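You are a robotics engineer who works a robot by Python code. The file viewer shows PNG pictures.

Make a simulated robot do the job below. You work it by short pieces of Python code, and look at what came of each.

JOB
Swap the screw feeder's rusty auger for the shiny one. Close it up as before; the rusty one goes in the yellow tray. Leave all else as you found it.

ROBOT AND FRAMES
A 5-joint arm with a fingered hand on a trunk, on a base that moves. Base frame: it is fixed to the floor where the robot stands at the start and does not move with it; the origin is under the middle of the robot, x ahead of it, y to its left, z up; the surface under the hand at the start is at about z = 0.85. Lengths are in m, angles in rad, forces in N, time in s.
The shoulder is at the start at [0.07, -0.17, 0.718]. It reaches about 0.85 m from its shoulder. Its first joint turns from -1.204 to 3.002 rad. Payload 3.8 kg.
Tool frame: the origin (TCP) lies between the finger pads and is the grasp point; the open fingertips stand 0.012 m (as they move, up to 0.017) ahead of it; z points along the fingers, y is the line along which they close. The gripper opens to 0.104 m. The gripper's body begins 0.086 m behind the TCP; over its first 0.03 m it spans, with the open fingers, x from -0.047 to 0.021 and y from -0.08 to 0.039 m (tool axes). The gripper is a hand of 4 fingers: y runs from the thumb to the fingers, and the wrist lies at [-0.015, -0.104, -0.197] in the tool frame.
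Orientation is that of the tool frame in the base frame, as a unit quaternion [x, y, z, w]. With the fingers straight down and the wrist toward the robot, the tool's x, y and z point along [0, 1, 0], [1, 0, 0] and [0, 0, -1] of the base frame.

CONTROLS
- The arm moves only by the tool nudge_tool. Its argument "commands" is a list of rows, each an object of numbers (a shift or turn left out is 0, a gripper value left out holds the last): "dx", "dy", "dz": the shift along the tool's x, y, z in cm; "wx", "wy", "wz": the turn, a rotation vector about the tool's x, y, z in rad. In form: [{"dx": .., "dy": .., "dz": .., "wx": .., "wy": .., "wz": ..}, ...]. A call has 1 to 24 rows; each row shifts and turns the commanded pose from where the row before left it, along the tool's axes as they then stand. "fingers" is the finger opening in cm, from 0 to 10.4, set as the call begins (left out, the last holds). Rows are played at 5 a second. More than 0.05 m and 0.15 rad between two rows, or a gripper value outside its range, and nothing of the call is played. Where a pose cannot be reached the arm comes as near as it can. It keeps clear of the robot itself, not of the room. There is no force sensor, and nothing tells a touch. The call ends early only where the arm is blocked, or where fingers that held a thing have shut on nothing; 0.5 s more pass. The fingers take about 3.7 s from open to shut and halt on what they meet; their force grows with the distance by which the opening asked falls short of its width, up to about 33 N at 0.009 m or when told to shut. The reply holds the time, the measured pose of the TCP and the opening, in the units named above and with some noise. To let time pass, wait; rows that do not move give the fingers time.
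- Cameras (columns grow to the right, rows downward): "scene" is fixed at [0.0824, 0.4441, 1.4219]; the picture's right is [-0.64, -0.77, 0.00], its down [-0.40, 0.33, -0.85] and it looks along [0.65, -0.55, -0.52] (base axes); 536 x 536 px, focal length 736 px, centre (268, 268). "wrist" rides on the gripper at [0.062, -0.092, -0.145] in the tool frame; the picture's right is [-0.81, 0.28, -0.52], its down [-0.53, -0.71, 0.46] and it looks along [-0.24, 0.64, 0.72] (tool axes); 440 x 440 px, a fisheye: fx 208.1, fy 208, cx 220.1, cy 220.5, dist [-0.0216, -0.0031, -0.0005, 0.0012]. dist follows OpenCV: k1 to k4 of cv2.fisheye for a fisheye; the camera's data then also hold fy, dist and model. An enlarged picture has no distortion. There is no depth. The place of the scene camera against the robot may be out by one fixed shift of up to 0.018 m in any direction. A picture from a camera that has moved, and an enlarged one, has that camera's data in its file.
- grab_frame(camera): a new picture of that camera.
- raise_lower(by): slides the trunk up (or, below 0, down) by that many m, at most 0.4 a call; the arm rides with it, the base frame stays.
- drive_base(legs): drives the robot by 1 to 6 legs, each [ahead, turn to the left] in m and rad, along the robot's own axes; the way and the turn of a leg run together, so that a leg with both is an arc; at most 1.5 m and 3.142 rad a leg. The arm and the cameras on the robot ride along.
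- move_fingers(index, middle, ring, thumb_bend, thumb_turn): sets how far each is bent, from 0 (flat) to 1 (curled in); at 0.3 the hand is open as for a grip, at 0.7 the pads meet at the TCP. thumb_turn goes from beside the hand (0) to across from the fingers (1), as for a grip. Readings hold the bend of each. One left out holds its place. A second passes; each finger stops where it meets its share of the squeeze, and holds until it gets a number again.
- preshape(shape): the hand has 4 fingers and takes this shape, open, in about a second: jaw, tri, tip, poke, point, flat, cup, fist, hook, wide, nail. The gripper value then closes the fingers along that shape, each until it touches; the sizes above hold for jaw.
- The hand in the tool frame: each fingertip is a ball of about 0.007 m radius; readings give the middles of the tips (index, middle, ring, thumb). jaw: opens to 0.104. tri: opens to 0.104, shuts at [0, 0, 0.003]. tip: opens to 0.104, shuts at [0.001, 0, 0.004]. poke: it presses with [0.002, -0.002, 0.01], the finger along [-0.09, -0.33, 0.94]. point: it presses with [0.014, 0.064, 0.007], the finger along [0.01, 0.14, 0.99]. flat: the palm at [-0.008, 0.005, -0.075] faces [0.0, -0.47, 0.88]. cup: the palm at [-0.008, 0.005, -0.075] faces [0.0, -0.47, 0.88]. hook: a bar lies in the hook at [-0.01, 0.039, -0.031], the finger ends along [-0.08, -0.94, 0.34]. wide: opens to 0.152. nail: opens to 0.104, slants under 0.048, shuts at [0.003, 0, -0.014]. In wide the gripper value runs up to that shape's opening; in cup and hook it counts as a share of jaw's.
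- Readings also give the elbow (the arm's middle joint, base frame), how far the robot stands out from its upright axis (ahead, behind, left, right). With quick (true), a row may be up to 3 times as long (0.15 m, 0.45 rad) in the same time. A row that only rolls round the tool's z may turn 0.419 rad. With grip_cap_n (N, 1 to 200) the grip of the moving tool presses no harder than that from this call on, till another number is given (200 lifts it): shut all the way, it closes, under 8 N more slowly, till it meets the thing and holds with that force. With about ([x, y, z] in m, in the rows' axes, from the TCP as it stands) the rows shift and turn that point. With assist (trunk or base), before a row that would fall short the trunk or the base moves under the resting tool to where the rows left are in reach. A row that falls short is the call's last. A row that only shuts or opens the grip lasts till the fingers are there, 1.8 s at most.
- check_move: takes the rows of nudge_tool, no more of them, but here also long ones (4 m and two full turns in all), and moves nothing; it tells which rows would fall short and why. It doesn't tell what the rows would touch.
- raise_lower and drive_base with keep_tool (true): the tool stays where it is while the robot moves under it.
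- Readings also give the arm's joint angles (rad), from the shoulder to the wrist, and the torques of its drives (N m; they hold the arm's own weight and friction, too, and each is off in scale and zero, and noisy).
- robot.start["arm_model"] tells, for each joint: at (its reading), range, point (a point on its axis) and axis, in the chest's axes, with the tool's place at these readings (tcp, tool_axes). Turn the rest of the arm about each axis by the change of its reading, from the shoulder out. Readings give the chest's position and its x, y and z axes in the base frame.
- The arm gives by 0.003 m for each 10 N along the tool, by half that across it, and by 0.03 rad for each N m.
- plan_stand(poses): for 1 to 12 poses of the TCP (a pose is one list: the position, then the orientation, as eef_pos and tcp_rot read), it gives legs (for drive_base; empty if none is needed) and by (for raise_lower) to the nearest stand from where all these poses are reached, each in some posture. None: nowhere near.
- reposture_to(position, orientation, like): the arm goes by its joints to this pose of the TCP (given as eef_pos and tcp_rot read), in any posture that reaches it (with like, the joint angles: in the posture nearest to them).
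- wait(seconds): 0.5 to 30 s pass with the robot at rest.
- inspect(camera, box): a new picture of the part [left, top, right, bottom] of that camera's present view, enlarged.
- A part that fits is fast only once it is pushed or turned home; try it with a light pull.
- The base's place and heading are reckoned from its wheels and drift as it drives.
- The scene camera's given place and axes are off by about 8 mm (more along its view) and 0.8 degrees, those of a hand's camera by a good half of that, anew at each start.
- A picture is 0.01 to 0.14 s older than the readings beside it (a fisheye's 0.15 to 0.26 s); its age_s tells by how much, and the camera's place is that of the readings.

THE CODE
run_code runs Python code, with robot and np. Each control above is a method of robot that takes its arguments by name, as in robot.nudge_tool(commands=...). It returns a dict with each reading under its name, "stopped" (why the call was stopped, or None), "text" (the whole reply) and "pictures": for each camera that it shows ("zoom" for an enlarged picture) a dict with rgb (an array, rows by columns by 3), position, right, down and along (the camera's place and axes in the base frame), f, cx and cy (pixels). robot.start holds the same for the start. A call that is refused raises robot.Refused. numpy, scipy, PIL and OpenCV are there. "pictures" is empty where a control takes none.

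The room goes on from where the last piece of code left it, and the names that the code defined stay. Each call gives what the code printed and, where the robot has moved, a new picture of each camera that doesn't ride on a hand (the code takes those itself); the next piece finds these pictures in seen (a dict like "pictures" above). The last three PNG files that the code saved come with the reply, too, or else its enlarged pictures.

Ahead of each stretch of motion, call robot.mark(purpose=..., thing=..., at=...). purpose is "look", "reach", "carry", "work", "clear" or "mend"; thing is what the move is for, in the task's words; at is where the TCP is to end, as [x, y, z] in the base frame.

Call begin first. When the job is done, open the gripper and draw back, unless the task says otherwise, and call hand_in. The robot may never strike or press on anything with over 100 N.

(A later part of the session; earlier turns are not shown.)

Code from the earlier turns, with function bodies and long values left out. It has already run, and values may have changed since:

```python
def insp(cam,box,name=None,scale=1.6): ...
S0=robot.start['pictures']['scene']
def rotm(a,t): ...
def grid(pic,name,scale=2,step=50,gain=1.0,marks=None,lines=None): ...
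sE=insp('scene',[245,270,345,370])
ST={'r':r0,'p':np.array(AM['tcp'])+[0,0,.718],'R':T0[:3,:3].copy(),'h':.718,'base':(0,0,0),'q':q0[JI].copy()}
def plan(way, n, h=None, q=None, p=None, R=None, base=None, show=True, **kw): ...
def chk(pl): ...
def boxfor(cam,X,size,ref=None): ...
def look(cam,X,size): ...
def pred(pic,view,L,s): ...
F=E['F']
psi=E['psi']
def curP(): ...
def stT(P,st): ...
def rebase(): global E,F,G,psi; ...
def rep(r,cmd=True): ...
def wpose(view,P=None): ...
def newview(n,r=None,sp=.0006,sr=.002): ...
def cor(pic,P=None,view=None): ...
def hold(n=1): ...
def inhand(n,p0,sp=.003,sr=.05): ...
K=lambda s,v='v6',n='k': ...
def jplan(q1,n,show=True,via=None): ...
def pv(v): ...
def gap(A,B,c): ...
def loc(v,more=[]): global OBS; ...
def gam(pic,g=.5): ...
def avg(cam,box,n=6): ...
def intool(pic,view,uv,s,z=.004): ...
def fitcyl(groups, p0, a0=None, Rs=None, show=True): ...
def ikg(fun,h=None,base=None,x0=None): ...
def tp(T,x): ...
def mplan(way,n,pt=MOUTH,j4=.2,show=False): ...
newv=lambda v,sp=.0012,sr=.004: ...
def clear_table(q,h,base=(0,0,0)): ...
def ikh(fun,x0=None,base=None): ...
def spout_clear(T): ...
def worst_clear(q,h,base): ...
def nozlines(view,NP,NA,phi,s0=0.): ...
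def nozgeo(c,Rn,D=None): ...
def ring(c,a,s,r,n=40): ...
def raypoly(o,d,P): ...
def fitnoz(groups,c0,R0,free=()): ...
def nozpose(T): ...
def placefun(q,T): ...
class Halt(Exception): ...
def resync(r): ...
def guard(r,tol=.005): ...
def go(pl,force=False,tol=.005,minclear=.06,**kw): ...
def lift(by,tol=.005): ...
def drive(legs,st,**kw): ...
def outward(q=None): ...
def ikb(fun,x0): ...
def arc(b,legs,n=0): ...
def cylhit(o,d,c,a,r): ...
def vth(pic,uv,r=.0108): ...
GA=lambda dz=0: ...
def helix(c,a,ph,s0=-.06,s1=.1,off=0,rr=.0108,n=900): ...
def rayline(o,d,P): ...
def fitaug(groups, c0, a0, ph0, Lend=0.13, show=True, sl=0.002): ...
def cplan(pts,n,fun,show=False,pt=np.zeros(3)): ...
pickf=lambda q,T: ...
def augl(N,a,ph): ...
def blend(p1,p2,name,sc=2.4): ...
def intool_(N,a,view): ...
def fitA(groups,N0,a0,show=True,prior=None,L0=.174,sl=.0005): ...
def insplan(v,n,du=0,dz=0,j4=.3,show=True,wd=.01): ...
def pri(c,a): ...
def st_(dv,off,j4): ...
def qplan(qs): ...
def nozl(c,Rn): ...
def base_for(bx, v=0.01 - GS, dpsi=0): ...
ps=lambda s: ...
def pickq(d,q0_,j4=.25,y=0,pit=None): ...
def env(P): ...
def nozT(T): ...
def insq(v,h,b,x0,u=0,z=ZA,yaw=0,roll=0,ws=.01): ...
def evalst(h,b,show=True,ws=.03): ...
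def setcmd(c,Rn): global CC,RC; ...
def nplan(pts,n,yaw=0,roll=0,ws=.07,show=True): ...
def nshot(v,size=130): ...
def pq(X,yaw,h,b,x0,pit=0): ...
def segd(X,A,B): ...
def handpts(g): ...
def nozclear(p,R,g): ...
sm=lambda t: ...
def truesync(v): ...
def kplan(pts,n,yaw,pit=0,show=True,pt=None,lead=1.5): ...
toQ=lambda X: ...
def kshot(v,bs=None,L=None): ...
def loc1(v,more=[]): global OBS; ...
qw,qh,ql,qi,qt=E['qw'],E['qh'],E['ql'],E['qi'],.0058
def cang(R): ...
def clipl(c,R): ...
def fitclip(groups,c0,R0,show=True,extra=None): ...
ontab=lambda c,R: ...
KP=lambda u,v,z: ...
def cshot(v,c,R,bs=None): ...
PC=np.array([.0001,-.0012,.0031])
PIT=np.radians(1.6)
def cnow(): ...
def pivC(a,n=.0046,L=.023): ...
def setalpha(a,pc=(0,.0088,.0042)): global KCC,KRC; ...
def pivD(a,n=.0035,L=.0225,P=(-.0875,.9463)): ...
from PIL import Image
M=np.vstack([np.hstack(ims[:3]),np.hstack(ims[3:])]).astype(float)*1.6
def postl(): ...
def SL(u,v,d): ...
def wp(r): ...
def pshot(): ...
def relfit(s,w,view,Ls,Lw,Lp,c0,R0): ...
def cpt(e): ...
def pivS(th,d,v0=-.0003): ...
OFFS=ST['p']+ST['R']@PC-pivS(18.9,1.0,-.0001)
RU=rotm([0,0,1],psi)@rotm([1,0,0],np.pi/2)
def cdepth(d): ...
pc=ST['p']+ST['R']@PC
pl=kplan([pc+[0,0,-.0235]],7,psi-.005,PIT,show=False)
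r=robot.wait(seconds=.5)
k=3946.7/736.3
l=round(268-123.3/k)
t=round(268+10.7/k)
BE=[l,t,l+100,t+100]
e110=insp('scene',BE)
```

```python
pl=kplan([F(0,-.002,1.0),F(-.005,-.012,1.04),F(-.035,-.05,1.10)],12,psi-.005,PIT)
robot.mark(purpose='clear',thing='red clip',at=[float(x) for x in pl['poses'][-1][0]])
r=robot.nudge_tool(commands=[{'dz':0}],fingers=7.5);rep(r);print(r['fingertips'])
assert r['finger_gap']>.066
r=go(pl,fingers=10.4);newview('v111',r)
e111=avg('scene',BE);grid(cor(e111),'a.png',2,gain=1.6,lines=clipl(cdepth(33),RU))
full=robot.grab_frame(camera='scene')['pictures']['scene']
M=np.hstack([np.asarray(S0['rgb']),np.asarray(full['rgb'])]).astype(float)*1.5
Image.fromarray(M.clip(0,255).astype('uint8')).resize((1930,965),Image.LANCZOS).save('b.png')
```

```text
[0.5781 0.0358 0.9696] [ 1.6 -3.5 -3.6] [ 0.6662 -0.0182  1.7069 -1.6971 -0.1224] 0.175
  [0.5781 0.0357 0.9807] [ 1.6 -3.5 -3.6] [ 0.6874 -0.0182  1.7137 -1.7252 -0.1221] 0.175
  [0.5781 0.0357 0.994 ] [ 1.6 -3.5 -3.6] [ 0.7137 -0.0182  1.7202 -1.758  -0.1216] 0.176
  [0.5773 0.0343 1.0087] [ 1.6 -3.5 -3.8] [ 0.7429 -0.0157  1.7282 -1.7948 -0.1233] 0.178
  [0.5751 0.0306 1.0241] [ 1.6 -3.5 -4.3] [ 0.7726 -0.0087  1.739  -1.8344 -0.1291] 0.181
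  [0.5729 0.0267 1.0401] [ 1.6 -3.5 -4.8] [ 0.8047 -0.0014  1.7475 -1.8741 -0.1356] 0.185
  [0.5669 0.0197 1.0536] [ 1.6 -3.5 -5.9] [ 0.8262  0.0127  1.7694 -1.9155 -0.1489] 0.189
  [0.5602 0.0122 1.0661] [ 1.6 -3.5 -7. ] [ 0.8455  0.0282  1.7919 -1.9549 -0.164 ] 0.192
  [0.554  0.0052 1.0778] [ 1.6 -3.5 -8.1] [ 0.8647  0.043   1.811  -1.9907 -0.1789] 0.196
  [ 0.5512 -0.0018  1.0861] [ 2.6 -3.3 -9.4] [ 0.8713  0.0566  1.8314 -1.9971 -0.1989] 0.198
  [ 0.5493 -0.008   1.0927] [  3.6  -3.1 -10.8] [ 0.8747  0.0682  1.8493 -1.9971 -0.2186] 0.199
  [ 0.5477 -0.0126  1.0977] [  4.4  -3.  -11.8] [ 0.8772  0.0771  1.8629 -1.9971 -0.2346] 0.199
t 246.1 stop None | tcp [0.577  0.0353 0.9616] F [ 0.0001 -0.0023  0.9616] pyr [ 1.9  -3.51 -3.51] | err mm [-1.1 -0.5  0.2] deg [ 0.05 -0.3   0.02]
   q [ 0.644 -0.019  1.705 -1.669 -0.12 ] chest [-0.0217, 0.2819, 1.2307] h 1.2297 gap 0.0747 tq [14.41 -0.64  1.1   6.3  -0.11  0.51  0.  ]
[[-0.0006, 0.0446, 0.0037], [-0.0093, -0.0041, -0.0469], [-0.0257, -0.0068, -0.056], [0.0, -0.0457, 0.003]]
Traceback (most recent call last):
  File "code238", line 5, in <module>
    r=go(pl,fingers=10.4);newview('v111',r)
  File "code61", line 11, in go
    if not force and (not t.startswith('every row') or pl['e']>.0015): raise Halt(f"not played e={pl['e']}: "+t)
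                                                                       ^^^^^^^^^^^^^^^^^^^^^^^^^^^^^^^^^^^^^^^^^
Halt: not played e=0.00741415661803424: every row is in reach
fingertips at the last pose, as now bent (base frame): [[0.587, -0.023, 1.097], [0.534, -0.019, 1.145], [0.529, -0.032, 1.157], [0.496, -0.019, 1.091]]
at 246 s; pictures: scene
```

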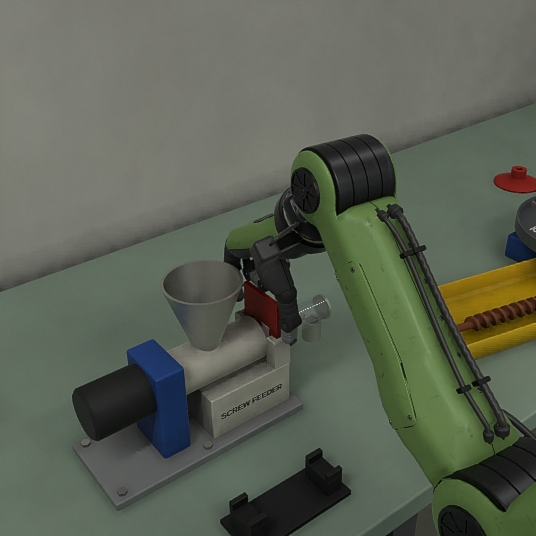

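```python
pl=kplan([F(0,-.002,1.0),F(-.005,-.012,1.04),F(-.035,-.055,1.11)],12,psi-.005,np.radians(10),lead=1.0)
robot.mark(purpose='clear',thing='red clip',at=[float(x) for x in pl['poses'][-1][0]])
r=go(pl,fingers=10.4);newview('v111',r)
e111=avg('scene',BE);grid(cor(e111),'a.png',2,gain=1.6,lines=clipl(cdepth(33),RU))
full=robot.grab_frame(camera='scene')['pictures']['scene']
M=np.hstack([np.asarray(S0['rgb']),np.asarray(full['rgb'])]).astype(float)*1.5
Image.fromarray(M.clip(0,255).astype('uint8')).resize((1930,965),Image.LANCZOS).save('b.png')
wf=robot.grab_frame(camera='wrist')['pictures']['wrist'];grid(wf,'c.png',2.4,gain=1.5)
```

```text
[0.5781 0.0358 0.9702] [ 2.  -3.5 -3.6] [ 0.6623 -0.0183  1.7136 -1.6924 -0.1232] 0.175
  [0.578  0.0357 0.9819] [ 2.6 -3.5 -3.7] [ 0.6784 -0.0185  1.7295 -1.7142 -0.1238] 0.175
  [0.578  0.0357 0.9961] [ 3.3 -3.5 -3.8] [ 0.6989 -0.0186  1.7468 -1.7398 -0.1246] 0.176
  [0.5767 0.0336 1.0117] [ 4.1 -3.5 -4.2] [ 0.7208 -0.0149  1.7683 -1.7689 -0.1289] 0.177
  [0.5744 0.0297 1.0282] [ 4.9 -3.5 -4.9] [ 0.7438 -0.0075  1.7925 -1.8004 -0.137 ] 0.179
  [0.5715 0.0251 1.0449] [ 5.8 -3.5 -5.8] [ 0.7678  0.0013  1.8167 -1.832  -0.1471] 0.181
  [0.5649 0.0168 1.059 ] [ 6.7 -3.5 -7.3] [ 0.7818  0.0181  1.8528 -1.864  -0.1657] 0.183
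  [0.5586 0.0089 1.0727] [ 7.5 -3.5 -8.9] [ 0.7967  0.0348  1.8854 -1.8938 -0.1852] 0.185
  [0.5526 0.0014 1.0854] [  8.3  -3.5 -10.4] [ 0.8119  0.0507  1.9139 -1.9203 -0.2049] 0.188
  [ 0.5474 -0.0051  1.0968] [  9.   -3.5 -11.9] [ 0.8263  0.0651  1.9378 -1.943  -0.2236] 0.190
  [ 0.543  -0.0106  1.1062] [  9.6  -3.5 -13.1] [ 0.8388  0.0773  1.9566 -1.9611 -0.2401] 0.193
  [ 0.5397 -0.0147  1.1132] [ 10.   -3.5 -14. ] [ 0.8485  0.0865  1.9701 -1.9742 -0.253 ] 0.195
t 248.9 stop None | tcp [ 0.54   -0.0149  1.1124] F [-0.0341 -0.0545  1.1124] pyr [ 10.37  -3.63 -14.1 ] | err mm [ 0.2 -0.2 -0.8] deg [-0.09 -0.36 -0.03]
   q [ 0.84   0.086  1.979 -1.969 -0.251] chest [-0.0219, 0.2818, 1.2307] h 1.2297 gap 0.0977 tq [15.01  0.38  0.93  4.44 -0.09  0.52 -0.06]
   elbow clear 0.193
at 253 s; pictures: scene, a.png, b.png, c.png
```

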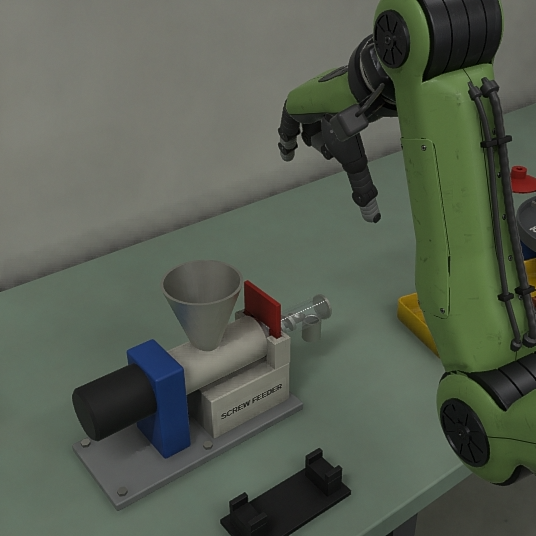

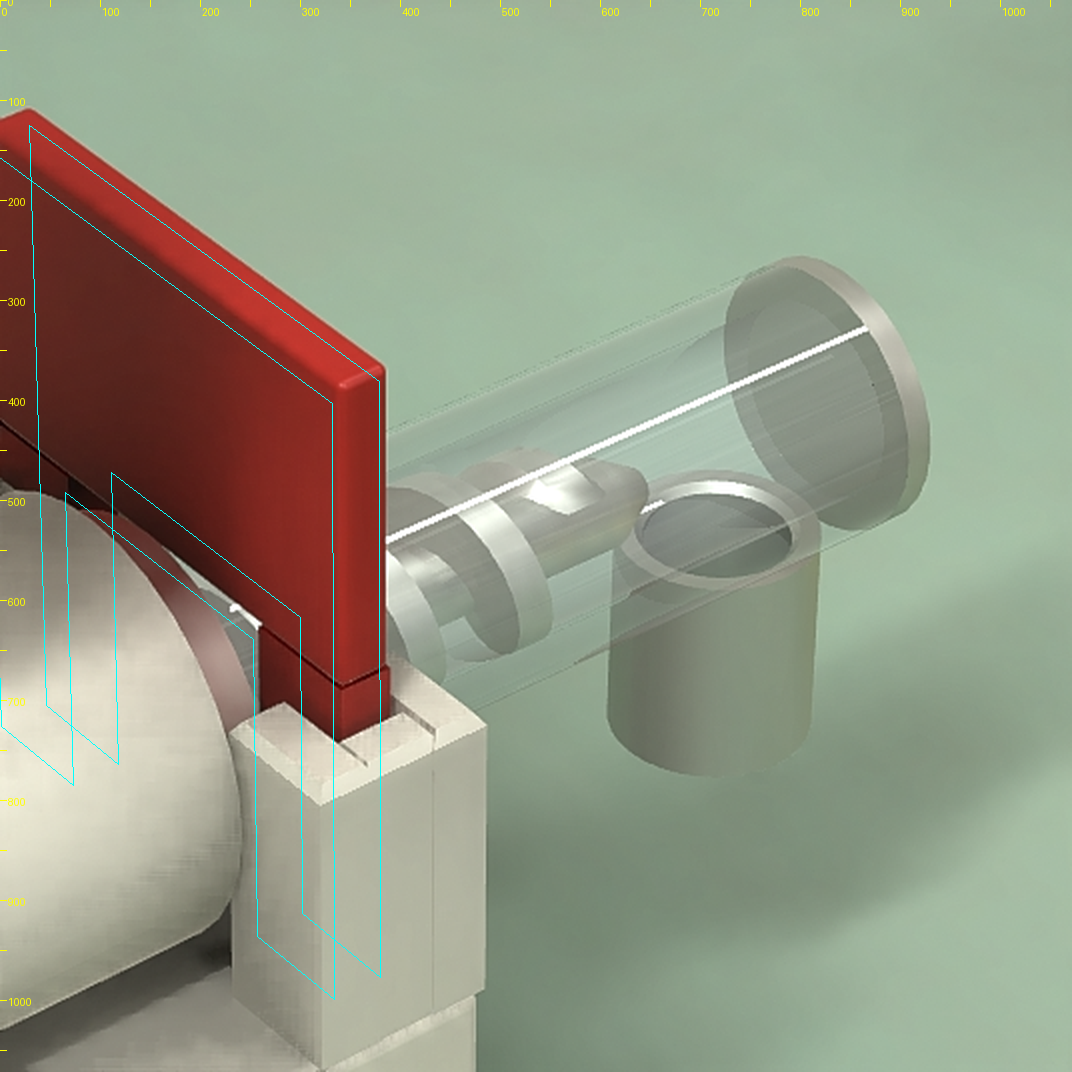

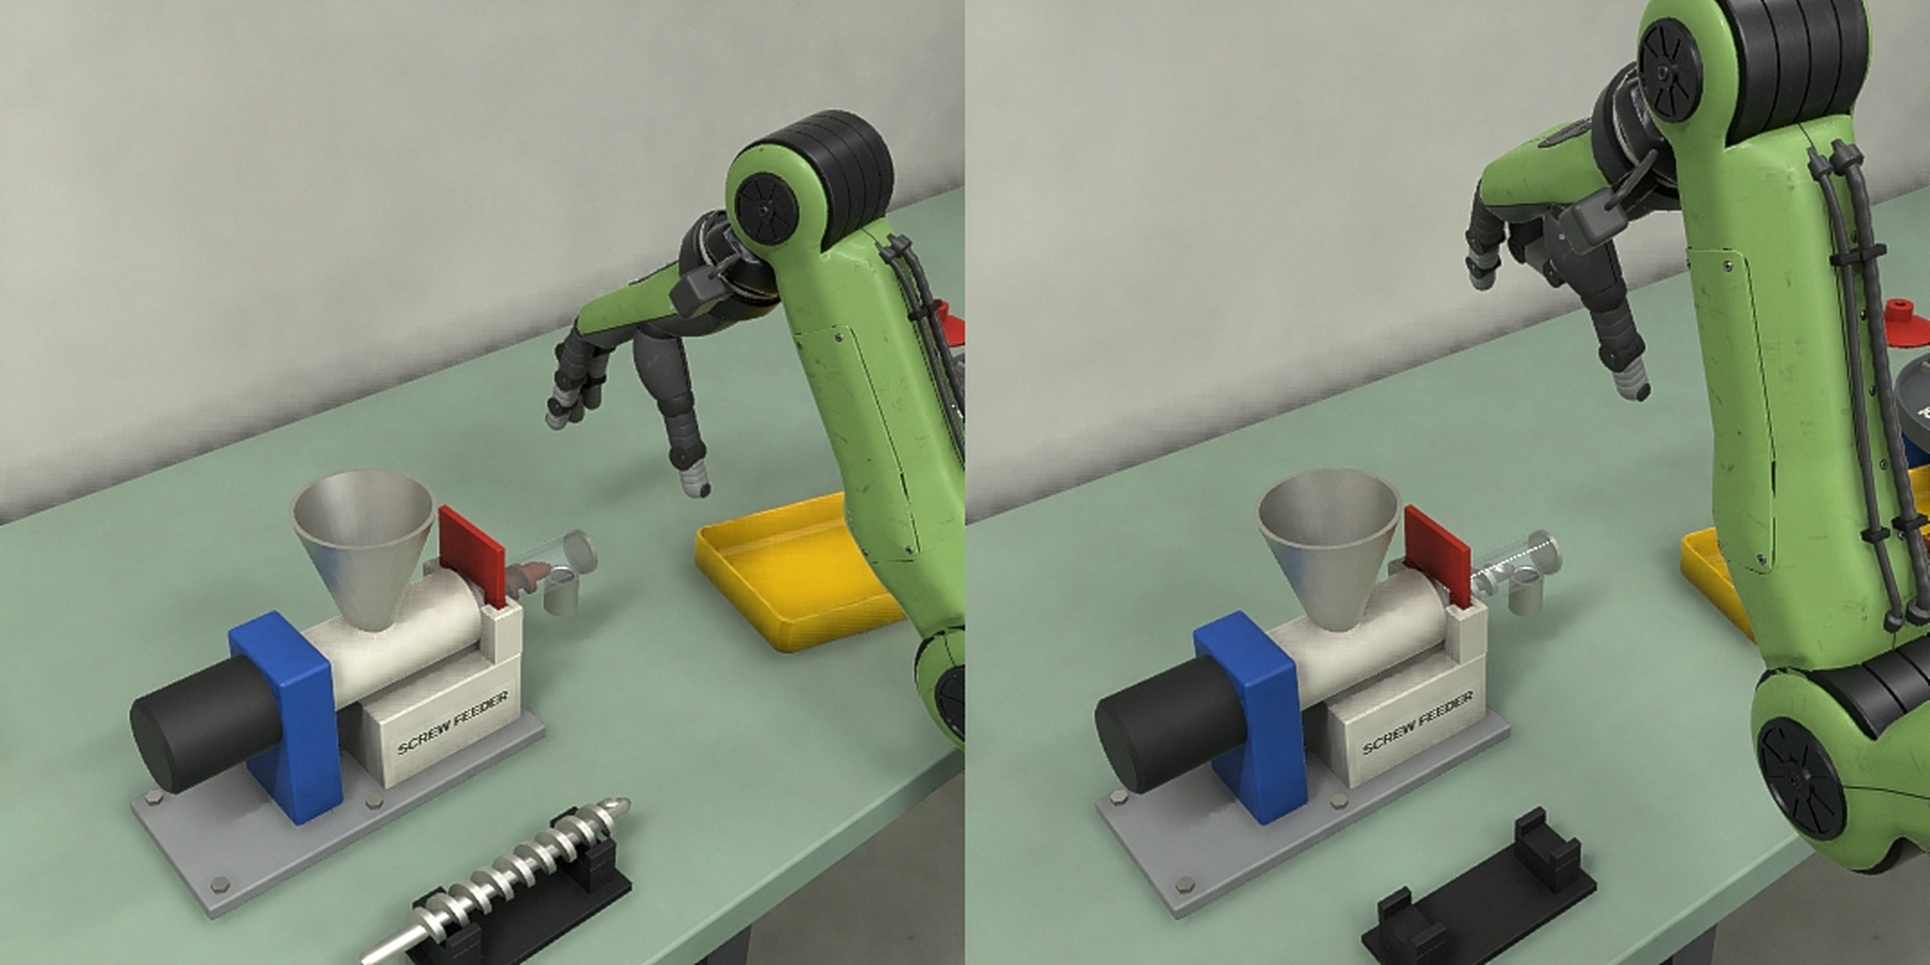

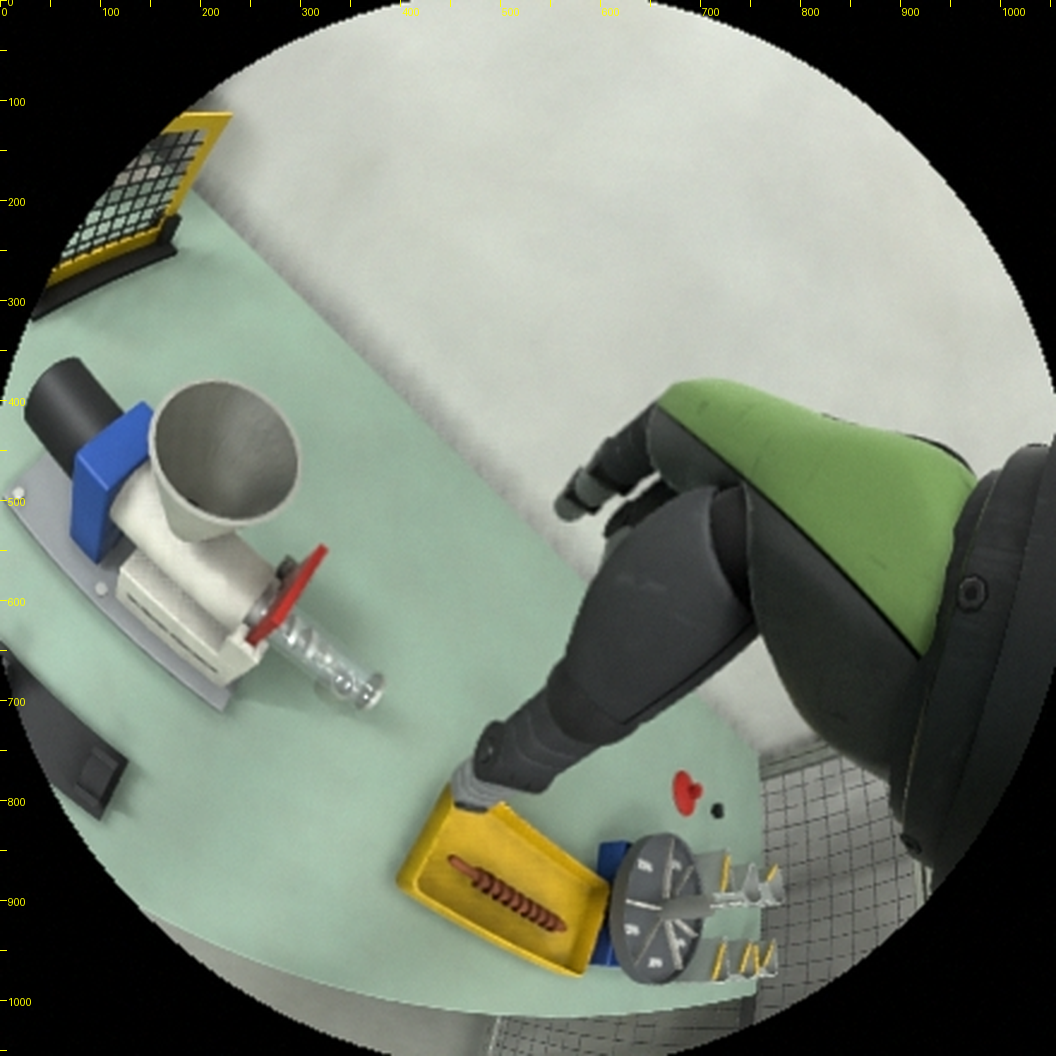

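Request:
hand_in()

```text
Handed in.
```

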